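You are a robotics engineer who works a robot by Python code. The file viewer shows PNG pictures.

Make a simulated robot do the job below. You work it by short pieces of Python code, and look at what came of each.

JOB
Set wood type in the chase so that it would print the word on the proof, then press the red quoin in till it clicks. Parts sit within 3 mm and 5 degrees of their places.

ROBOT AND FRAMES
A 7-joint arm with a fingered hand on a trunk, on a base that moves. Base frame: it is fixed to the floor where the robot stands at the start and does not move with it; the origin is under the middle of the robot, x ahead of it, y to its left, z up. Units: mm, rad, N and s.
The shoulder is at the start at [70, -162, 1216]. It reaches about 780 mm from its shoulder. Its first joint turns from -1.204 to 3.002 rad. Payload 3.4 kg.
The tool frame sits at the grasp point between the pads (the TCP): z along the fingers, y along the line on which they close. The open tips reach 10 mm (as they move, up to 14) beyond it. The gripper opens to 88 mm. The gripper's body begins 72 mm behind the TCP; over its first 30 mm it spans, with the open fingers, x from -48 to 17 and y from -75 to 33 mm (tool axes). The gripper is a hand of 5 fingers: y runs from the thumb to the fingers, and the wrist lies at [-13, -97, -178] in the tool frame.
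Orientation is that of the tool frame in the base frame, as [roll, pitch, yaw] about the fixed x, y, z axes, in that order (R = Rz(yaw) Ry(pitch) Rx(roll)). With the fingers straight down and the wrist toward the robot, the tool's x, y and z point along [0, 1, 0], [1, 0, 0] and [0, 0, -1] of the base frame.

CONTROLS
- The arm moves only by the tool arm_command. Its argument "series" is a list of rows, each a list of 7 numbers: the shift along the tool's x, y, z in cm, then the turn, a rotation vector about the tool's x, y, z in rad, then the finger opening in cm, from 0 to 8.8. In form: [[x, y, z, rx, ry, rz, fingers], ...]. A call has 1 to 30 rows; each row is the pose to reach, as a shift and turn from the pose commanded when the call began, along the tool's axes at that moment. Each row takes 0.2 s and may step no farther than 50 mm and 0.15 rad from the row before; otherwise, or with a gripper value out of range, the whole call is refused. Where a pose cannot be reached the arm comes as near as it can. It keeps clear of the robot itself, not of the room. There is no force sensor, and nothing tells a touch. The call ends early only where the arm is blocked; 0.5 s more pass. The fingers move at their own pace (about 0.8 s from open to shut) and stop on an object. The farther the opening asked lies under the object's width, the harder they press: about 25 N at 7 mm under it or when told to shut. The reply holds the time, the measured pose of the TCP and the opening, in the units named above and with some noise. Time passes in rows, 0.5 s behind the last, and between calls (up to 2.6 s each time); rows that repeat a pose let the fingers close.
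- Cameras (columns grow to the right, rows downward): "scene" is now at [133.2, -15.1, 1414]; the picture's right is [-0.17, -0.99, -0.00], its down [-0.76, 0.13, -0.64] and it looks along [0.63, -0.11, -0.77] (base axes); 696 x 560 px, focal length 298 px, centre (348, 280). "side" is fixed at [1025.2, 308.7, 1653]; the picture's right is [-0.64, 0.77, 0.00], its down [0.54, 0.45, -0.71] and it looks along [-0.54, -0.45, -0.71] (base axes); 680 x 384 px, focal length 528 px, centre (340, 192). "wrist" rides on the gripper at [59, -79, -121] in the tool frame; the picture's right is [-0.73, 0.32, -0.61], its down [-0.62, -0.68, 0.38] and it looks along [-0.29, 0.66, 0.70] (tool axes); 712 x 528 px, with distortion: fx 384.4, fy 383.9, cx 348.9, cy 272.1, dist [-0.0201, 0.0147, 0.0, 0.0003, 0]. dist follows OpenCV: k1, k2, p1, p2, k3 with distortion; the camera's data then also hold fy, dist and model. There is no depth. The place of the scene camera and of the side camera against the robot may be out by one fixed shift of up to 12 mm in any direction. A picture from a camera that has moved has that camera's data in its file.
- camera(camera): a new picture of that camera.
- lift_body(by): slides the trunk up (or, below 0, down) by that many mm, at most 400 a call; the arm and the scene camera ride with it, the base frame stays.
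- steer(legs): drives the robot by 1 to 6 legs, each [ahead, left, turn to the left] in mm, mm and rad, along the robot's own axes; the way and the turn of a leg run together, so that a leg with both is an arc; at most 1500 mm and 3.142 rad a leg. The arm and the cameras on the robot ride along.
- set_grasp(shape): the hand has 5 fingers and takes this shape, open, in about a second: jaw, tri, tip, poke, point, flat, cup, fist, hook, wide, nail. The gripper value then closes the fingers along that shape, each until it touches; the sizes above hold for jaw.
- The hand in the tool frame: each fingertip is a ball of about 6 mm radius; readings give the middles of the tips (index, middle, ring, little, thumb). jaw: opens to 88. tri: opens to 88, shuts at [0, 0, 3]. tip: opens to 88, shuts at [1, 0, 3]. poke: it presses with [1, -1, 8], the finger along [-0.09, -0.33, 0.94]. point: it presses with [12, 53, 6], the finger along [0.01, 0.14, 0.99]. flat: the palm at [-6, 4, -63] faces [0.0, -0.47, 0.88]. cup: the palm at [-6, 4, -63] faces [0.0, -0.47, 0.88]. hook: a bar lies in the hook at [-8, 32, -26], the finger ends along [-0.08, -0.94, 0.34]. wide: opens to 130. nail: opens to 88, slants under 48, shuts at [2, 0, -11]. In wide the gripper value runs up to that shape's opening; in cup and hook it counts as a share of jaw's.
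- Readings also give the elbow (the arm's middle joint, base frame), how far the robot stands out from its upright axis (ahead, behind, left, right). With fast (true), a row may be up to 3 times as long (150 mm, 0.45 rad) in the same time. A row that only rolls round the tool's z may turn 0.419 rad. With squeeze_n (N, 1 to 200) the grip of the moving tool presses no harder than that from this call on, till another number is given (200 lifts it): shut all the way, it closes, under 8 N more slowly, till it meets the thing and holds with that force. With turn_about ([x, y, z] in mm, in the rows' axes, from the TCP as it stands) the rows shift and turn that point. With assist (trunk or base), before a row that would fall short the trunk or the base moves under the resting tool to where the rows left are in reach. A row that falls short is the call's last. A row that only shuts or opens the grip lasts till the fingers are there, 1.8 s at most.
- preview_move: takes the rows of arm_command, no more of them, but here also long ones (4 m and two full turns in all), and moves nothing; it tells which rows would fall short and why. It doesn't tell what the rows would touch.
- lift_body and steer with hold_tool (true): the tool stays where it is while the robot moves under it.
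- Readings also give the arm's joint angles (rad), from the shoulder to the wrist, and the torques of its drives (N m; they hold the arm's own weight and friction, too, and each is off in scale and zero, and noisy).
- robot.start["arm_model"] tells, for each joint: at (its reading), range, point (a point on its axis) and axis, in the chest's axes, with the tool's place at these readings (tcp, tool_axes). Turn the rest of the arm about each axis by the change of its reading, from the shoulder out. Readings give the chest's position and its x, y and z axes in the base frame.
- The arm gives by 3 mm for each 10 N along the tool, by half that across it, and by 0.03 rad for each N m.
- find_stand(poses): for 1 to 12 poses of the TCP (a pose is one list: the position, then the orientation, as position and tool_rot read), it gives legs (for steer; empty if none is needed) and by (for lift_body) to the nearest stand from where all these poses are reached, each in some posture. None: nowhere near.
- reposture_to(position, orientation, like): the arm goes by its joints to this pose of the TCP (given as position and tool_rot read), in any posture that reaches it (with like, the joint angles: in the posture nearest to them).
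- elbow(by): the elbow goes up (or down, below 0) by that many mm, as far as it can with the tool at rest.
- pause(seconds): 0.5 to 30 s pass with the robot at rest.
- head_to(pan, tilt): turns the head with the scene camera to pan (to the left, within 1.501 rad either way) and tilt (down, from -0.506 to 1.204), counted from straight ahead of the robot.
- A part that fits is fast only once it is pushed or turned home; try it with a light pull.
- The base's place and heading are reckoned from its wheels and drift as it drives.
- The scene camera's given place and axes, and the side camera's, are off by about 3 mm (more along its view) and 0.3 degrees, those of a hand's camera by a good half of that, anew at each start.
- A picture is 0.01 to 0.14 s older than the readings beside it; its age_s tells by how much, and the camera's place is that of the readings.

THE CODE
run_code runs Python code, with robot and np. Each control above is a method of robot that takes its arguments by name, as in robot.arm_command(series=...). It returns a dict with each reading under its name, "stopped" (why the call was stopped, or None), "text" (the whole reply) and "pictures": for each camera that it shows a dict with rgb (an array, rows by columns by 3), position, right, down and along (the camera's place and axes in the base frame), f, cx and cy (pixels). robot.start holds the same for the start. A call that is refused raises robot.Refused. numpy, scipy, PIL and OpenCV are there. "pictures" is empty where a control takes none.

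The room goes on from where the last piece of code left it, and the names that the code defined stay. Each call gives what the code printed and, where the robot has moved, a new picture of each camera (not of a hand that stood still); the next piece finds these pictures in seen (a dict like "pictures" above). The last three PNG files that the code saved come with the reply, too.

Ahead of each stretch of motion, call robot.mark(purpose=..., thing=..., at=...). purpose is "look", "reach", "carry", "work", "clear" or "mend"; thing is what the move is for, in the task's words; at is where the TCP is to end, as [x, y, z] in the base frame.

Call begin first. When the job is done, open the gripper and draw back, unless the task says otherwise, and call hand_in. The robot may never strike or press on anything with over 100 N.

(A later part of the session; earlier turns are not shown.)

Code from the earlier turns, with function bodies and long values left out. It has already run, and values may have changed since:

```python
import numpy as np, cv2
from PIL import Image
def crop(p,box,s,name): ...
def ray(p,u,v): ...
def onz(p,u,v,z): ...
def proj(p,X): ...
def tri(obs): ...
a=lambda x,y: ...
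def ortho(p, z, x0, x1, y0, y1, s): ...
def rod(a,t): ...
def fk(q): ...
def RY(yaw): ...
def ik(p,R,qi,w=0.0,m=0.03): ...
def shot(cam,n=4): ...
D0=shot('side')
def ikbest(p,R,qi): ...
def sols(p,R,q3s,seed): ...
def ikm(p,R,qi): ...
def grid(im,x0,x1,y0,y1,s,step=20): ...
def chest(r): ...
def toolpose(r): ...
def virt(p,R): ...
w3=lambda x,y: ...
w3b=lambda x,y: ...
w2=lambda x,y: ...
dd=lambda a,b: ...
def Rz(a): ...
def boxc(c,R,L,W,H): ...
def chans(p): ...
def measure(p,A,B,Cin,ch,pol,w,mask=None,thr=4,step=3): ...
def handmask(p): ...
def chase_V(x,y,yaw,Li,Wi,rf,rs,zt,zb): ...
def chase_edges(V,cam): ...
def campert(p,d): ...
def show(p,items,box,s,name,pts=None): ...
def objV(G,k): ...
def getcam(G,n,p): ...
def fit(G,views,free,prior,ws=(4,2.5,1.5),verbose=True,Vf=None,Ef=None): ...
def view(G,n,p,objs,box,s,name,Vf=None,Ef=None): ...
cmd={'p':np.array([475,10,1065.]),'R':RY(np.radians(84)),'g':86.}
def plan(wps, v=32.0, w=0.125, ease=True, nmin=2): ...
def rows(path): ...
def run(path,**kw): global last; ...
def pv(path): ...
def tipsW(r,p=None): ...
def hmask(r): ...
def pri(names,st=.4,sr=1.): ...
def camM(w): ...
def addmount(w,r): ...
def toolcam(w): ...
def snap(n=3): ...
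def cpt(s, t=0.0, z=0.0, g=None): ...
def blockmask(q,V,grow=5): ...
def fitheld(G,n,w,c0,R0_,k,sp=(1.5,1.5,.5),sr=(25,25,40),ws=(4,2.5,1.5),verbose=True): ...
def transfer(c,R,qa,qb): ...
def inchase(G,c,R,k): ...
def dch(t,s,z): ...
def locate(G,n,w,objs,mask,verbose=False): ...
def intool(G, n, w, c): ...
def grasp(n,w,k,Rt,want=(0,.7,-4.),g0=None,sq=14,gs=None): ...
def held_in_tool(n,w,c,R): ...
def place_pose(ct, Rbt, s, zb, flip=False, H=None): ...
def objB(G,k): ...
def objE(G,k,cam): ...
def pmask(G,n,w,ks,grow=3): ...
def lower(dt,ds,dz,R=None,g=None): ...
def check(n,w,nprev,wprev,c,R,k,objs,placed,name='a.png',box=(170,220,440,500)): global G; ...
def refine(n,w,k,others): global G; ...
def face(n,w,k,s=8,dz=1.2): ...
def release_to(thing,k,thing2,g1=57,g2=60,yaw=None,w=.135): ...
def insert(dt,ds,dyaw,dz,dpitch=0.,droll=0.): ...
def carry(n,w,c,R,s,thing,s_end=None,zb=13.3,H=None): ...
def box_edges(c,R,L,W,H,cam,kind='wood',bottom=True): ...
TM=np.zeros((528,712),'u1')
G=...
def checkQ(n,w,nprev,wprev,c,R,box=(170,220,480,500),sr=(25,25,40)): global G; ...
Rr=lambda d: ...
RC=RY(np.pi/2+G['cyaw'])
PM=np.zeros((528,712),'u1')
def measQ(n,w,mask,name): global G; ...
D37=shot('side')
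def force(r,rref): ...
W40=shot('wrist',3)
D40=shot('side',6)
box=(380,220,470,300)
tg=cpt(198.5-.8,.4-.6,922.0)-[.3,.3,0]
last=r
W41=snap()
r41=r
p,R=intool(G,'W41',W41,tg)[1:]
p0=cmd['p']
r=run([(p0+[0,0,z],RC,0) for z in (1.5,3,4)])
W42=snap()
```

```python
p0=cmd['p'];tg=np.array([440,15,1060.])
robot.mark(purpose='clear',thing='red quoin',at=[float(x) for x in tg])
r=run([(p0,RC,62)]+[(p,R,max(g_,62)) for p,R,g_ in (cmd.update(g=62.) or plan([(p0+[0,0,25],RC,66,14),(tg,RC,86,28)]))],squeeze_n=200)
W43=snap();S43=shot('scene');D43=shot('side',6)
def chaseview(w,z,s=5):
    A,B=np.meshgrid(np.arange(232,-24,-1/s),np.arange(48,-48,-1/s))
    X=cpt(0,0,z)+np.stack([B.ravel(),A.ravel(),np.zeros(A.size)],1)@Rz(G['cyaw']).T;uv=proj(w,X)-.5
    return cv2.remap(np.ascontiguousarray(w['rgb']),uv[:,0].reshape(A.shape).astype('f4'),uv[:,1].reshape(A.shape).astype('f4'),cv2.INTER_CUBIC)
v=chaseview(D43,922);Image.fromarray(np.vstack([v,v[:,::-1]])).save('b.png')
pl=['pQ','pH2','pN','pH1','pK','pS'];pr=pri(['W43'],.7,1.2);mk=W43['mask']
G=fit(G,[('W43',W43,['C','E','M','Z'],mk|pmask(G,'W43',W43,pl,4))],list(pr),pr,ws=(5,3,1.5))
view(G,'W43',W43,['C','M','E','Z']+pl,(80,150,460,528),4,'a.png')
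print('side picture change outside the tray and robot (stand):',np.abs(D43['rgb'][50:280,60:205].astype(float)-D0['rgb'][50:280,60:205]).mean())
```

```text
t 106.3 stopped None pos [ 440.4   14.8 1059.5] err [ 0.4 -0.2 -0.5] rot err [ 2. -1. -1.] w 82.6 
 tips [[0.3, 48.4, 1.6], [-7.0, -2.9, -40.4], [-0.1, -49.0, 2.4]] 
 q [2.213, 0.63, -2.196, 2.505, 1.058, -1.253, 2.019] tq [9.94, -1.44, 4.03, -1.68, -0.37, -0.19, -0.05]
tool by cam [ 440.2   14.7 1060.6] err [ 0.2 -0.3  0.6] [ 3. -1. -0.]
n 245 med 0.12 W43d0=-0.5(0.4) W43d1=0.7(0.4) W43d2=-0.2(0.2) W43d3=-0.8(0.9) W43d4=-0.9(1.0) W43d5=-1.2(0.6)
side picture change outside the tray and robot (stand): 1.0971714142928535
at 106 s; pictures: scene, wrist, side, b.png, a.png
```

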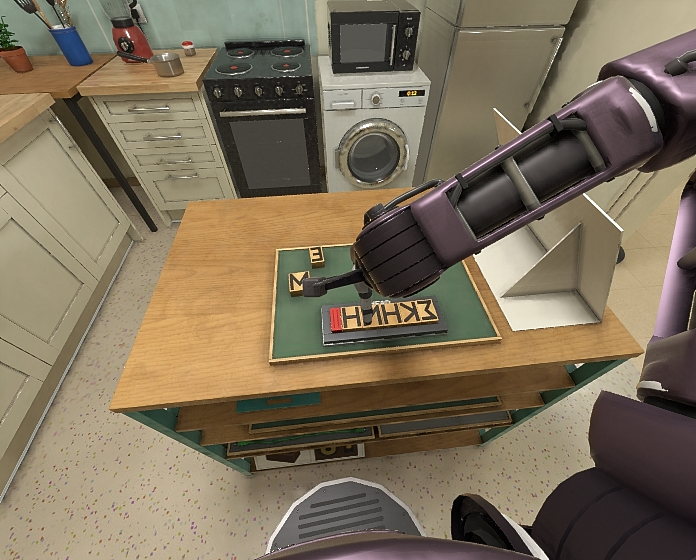

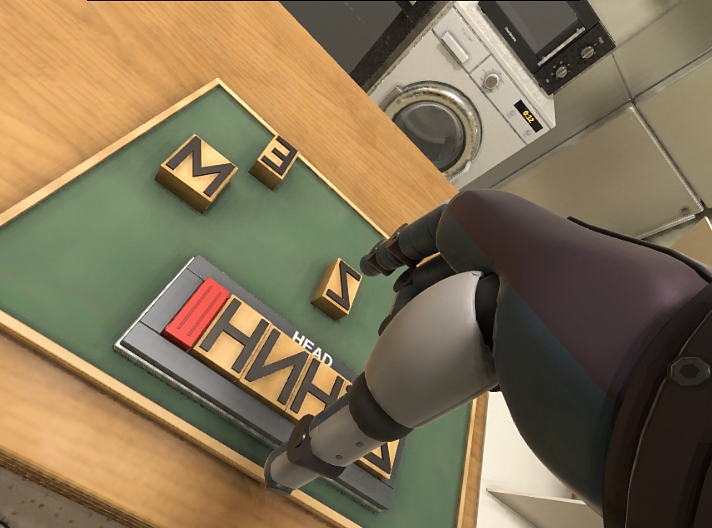

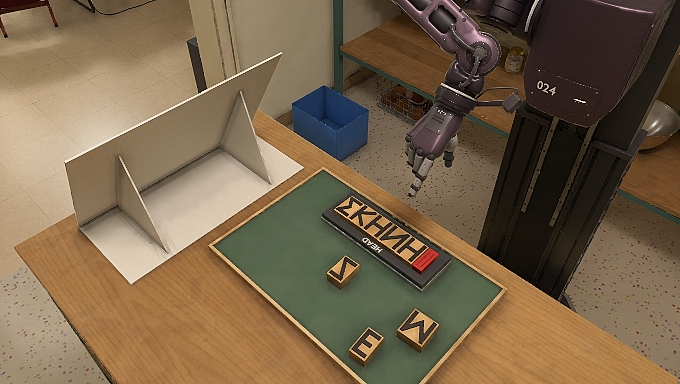

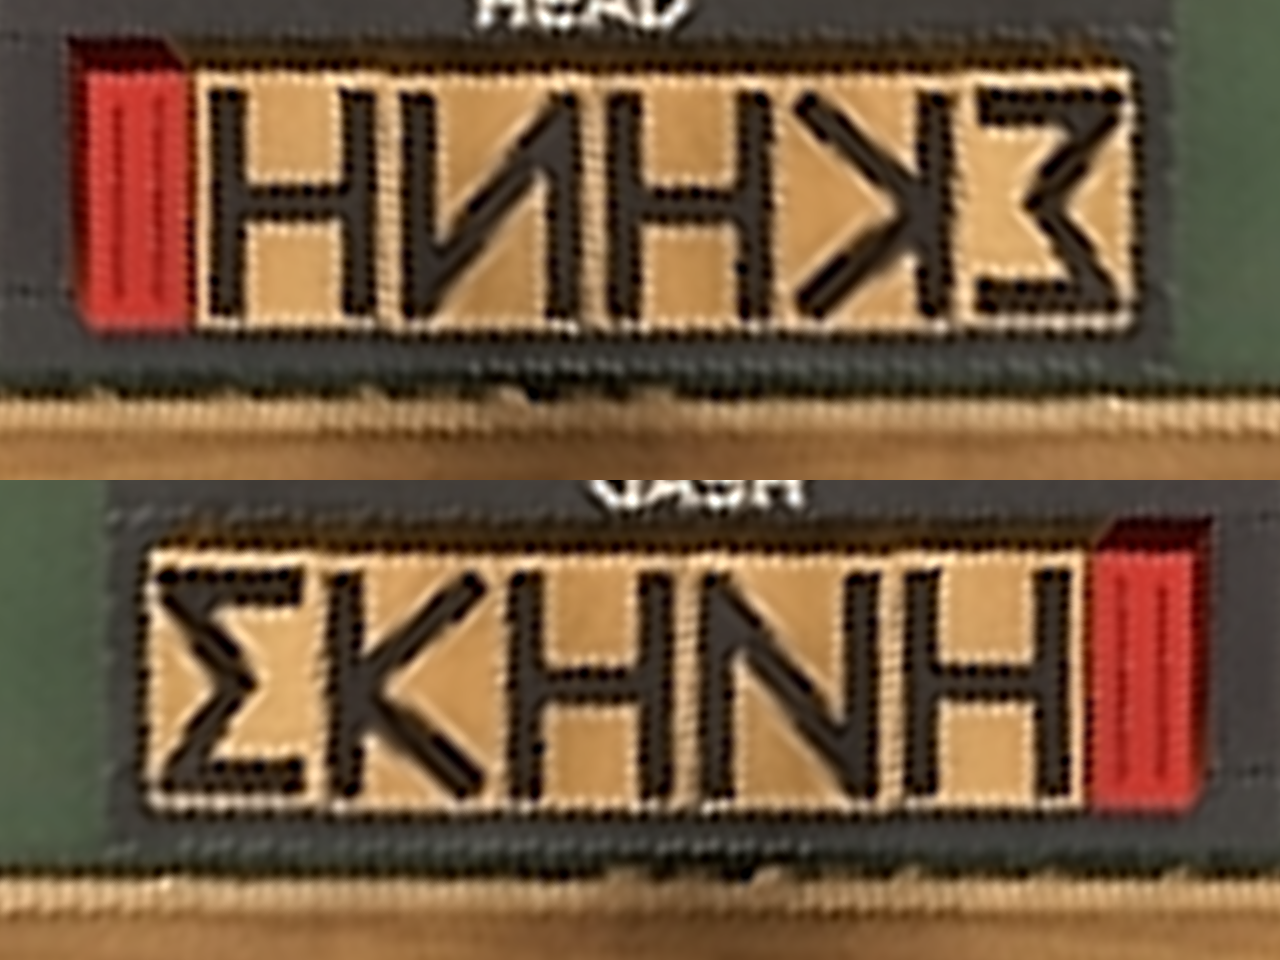

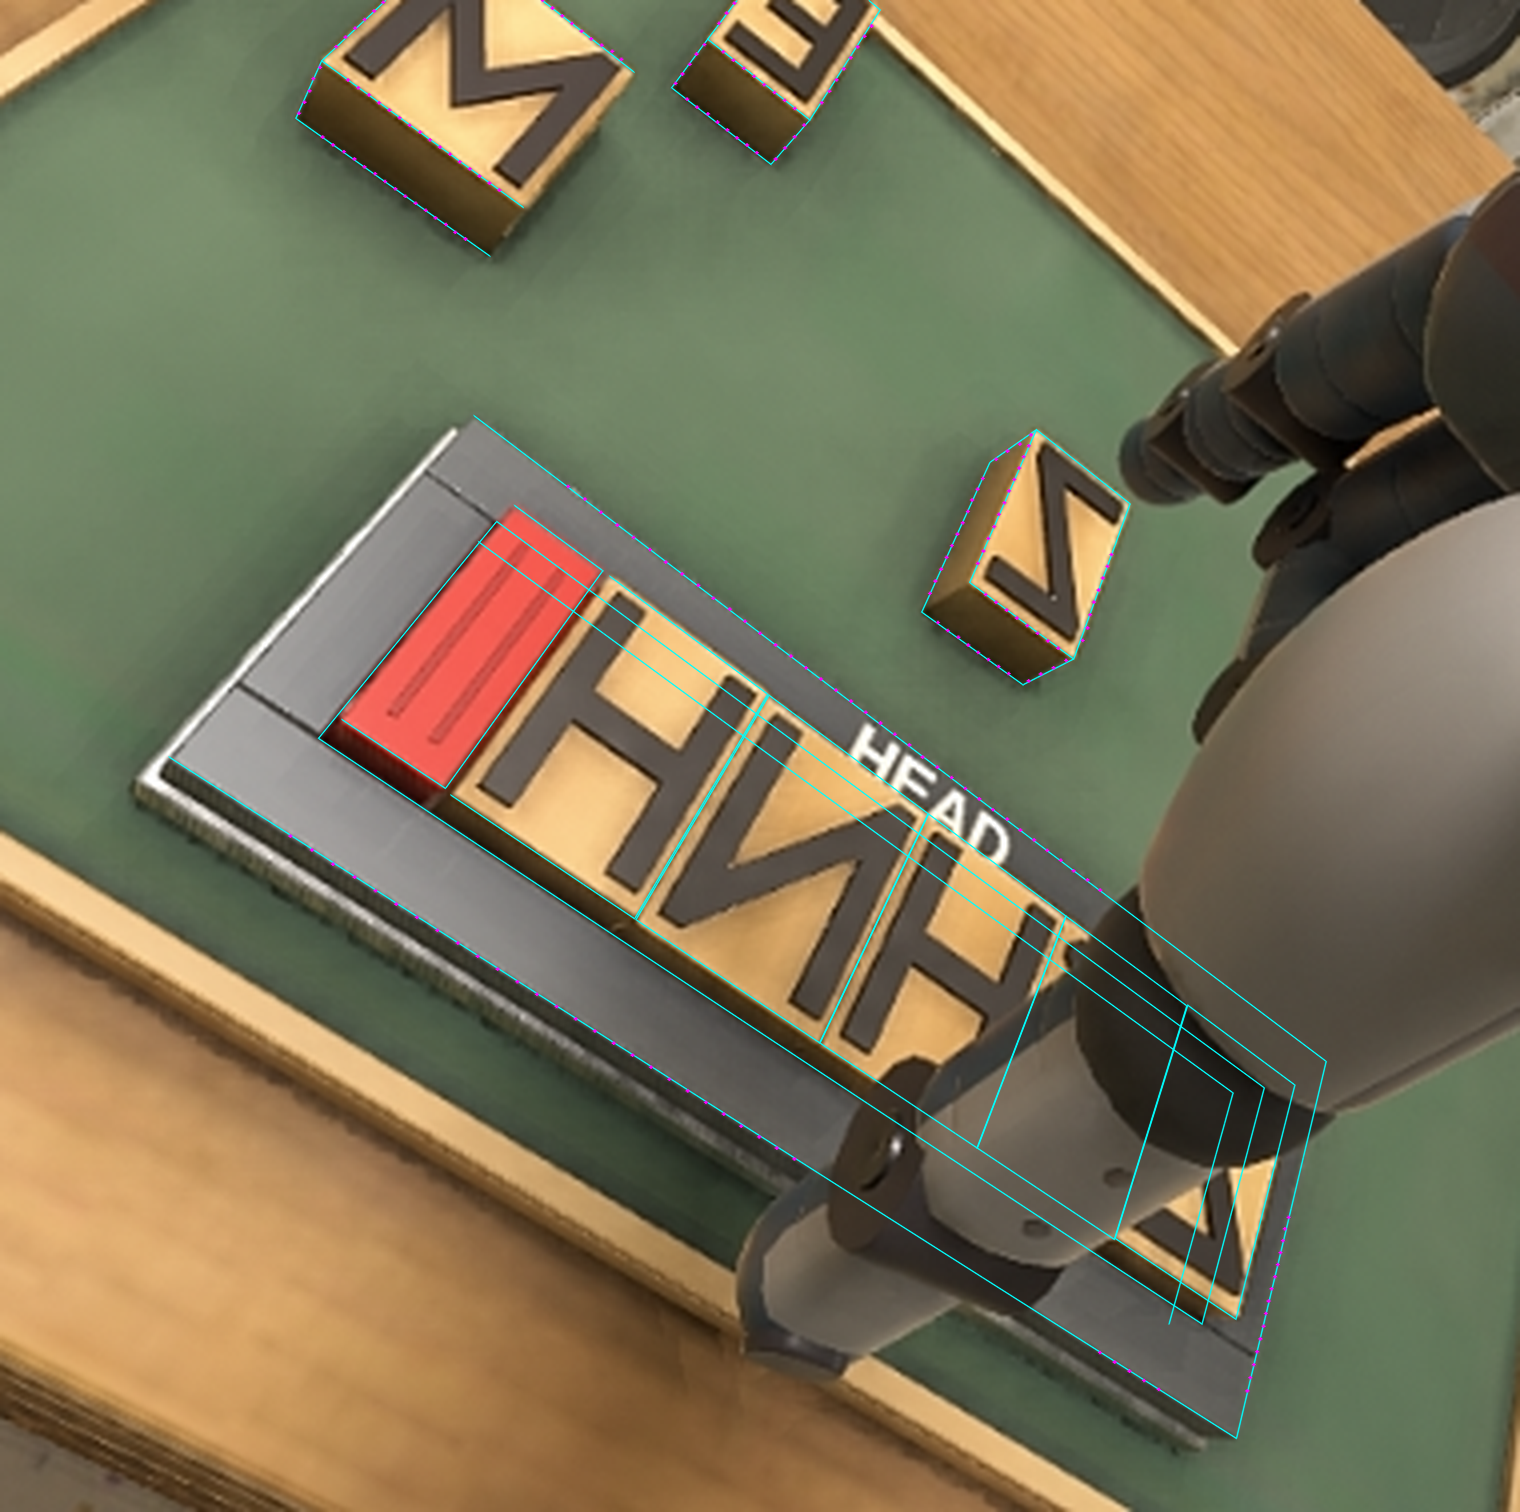

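Request:
hand_in()

```text
Handed in.
```

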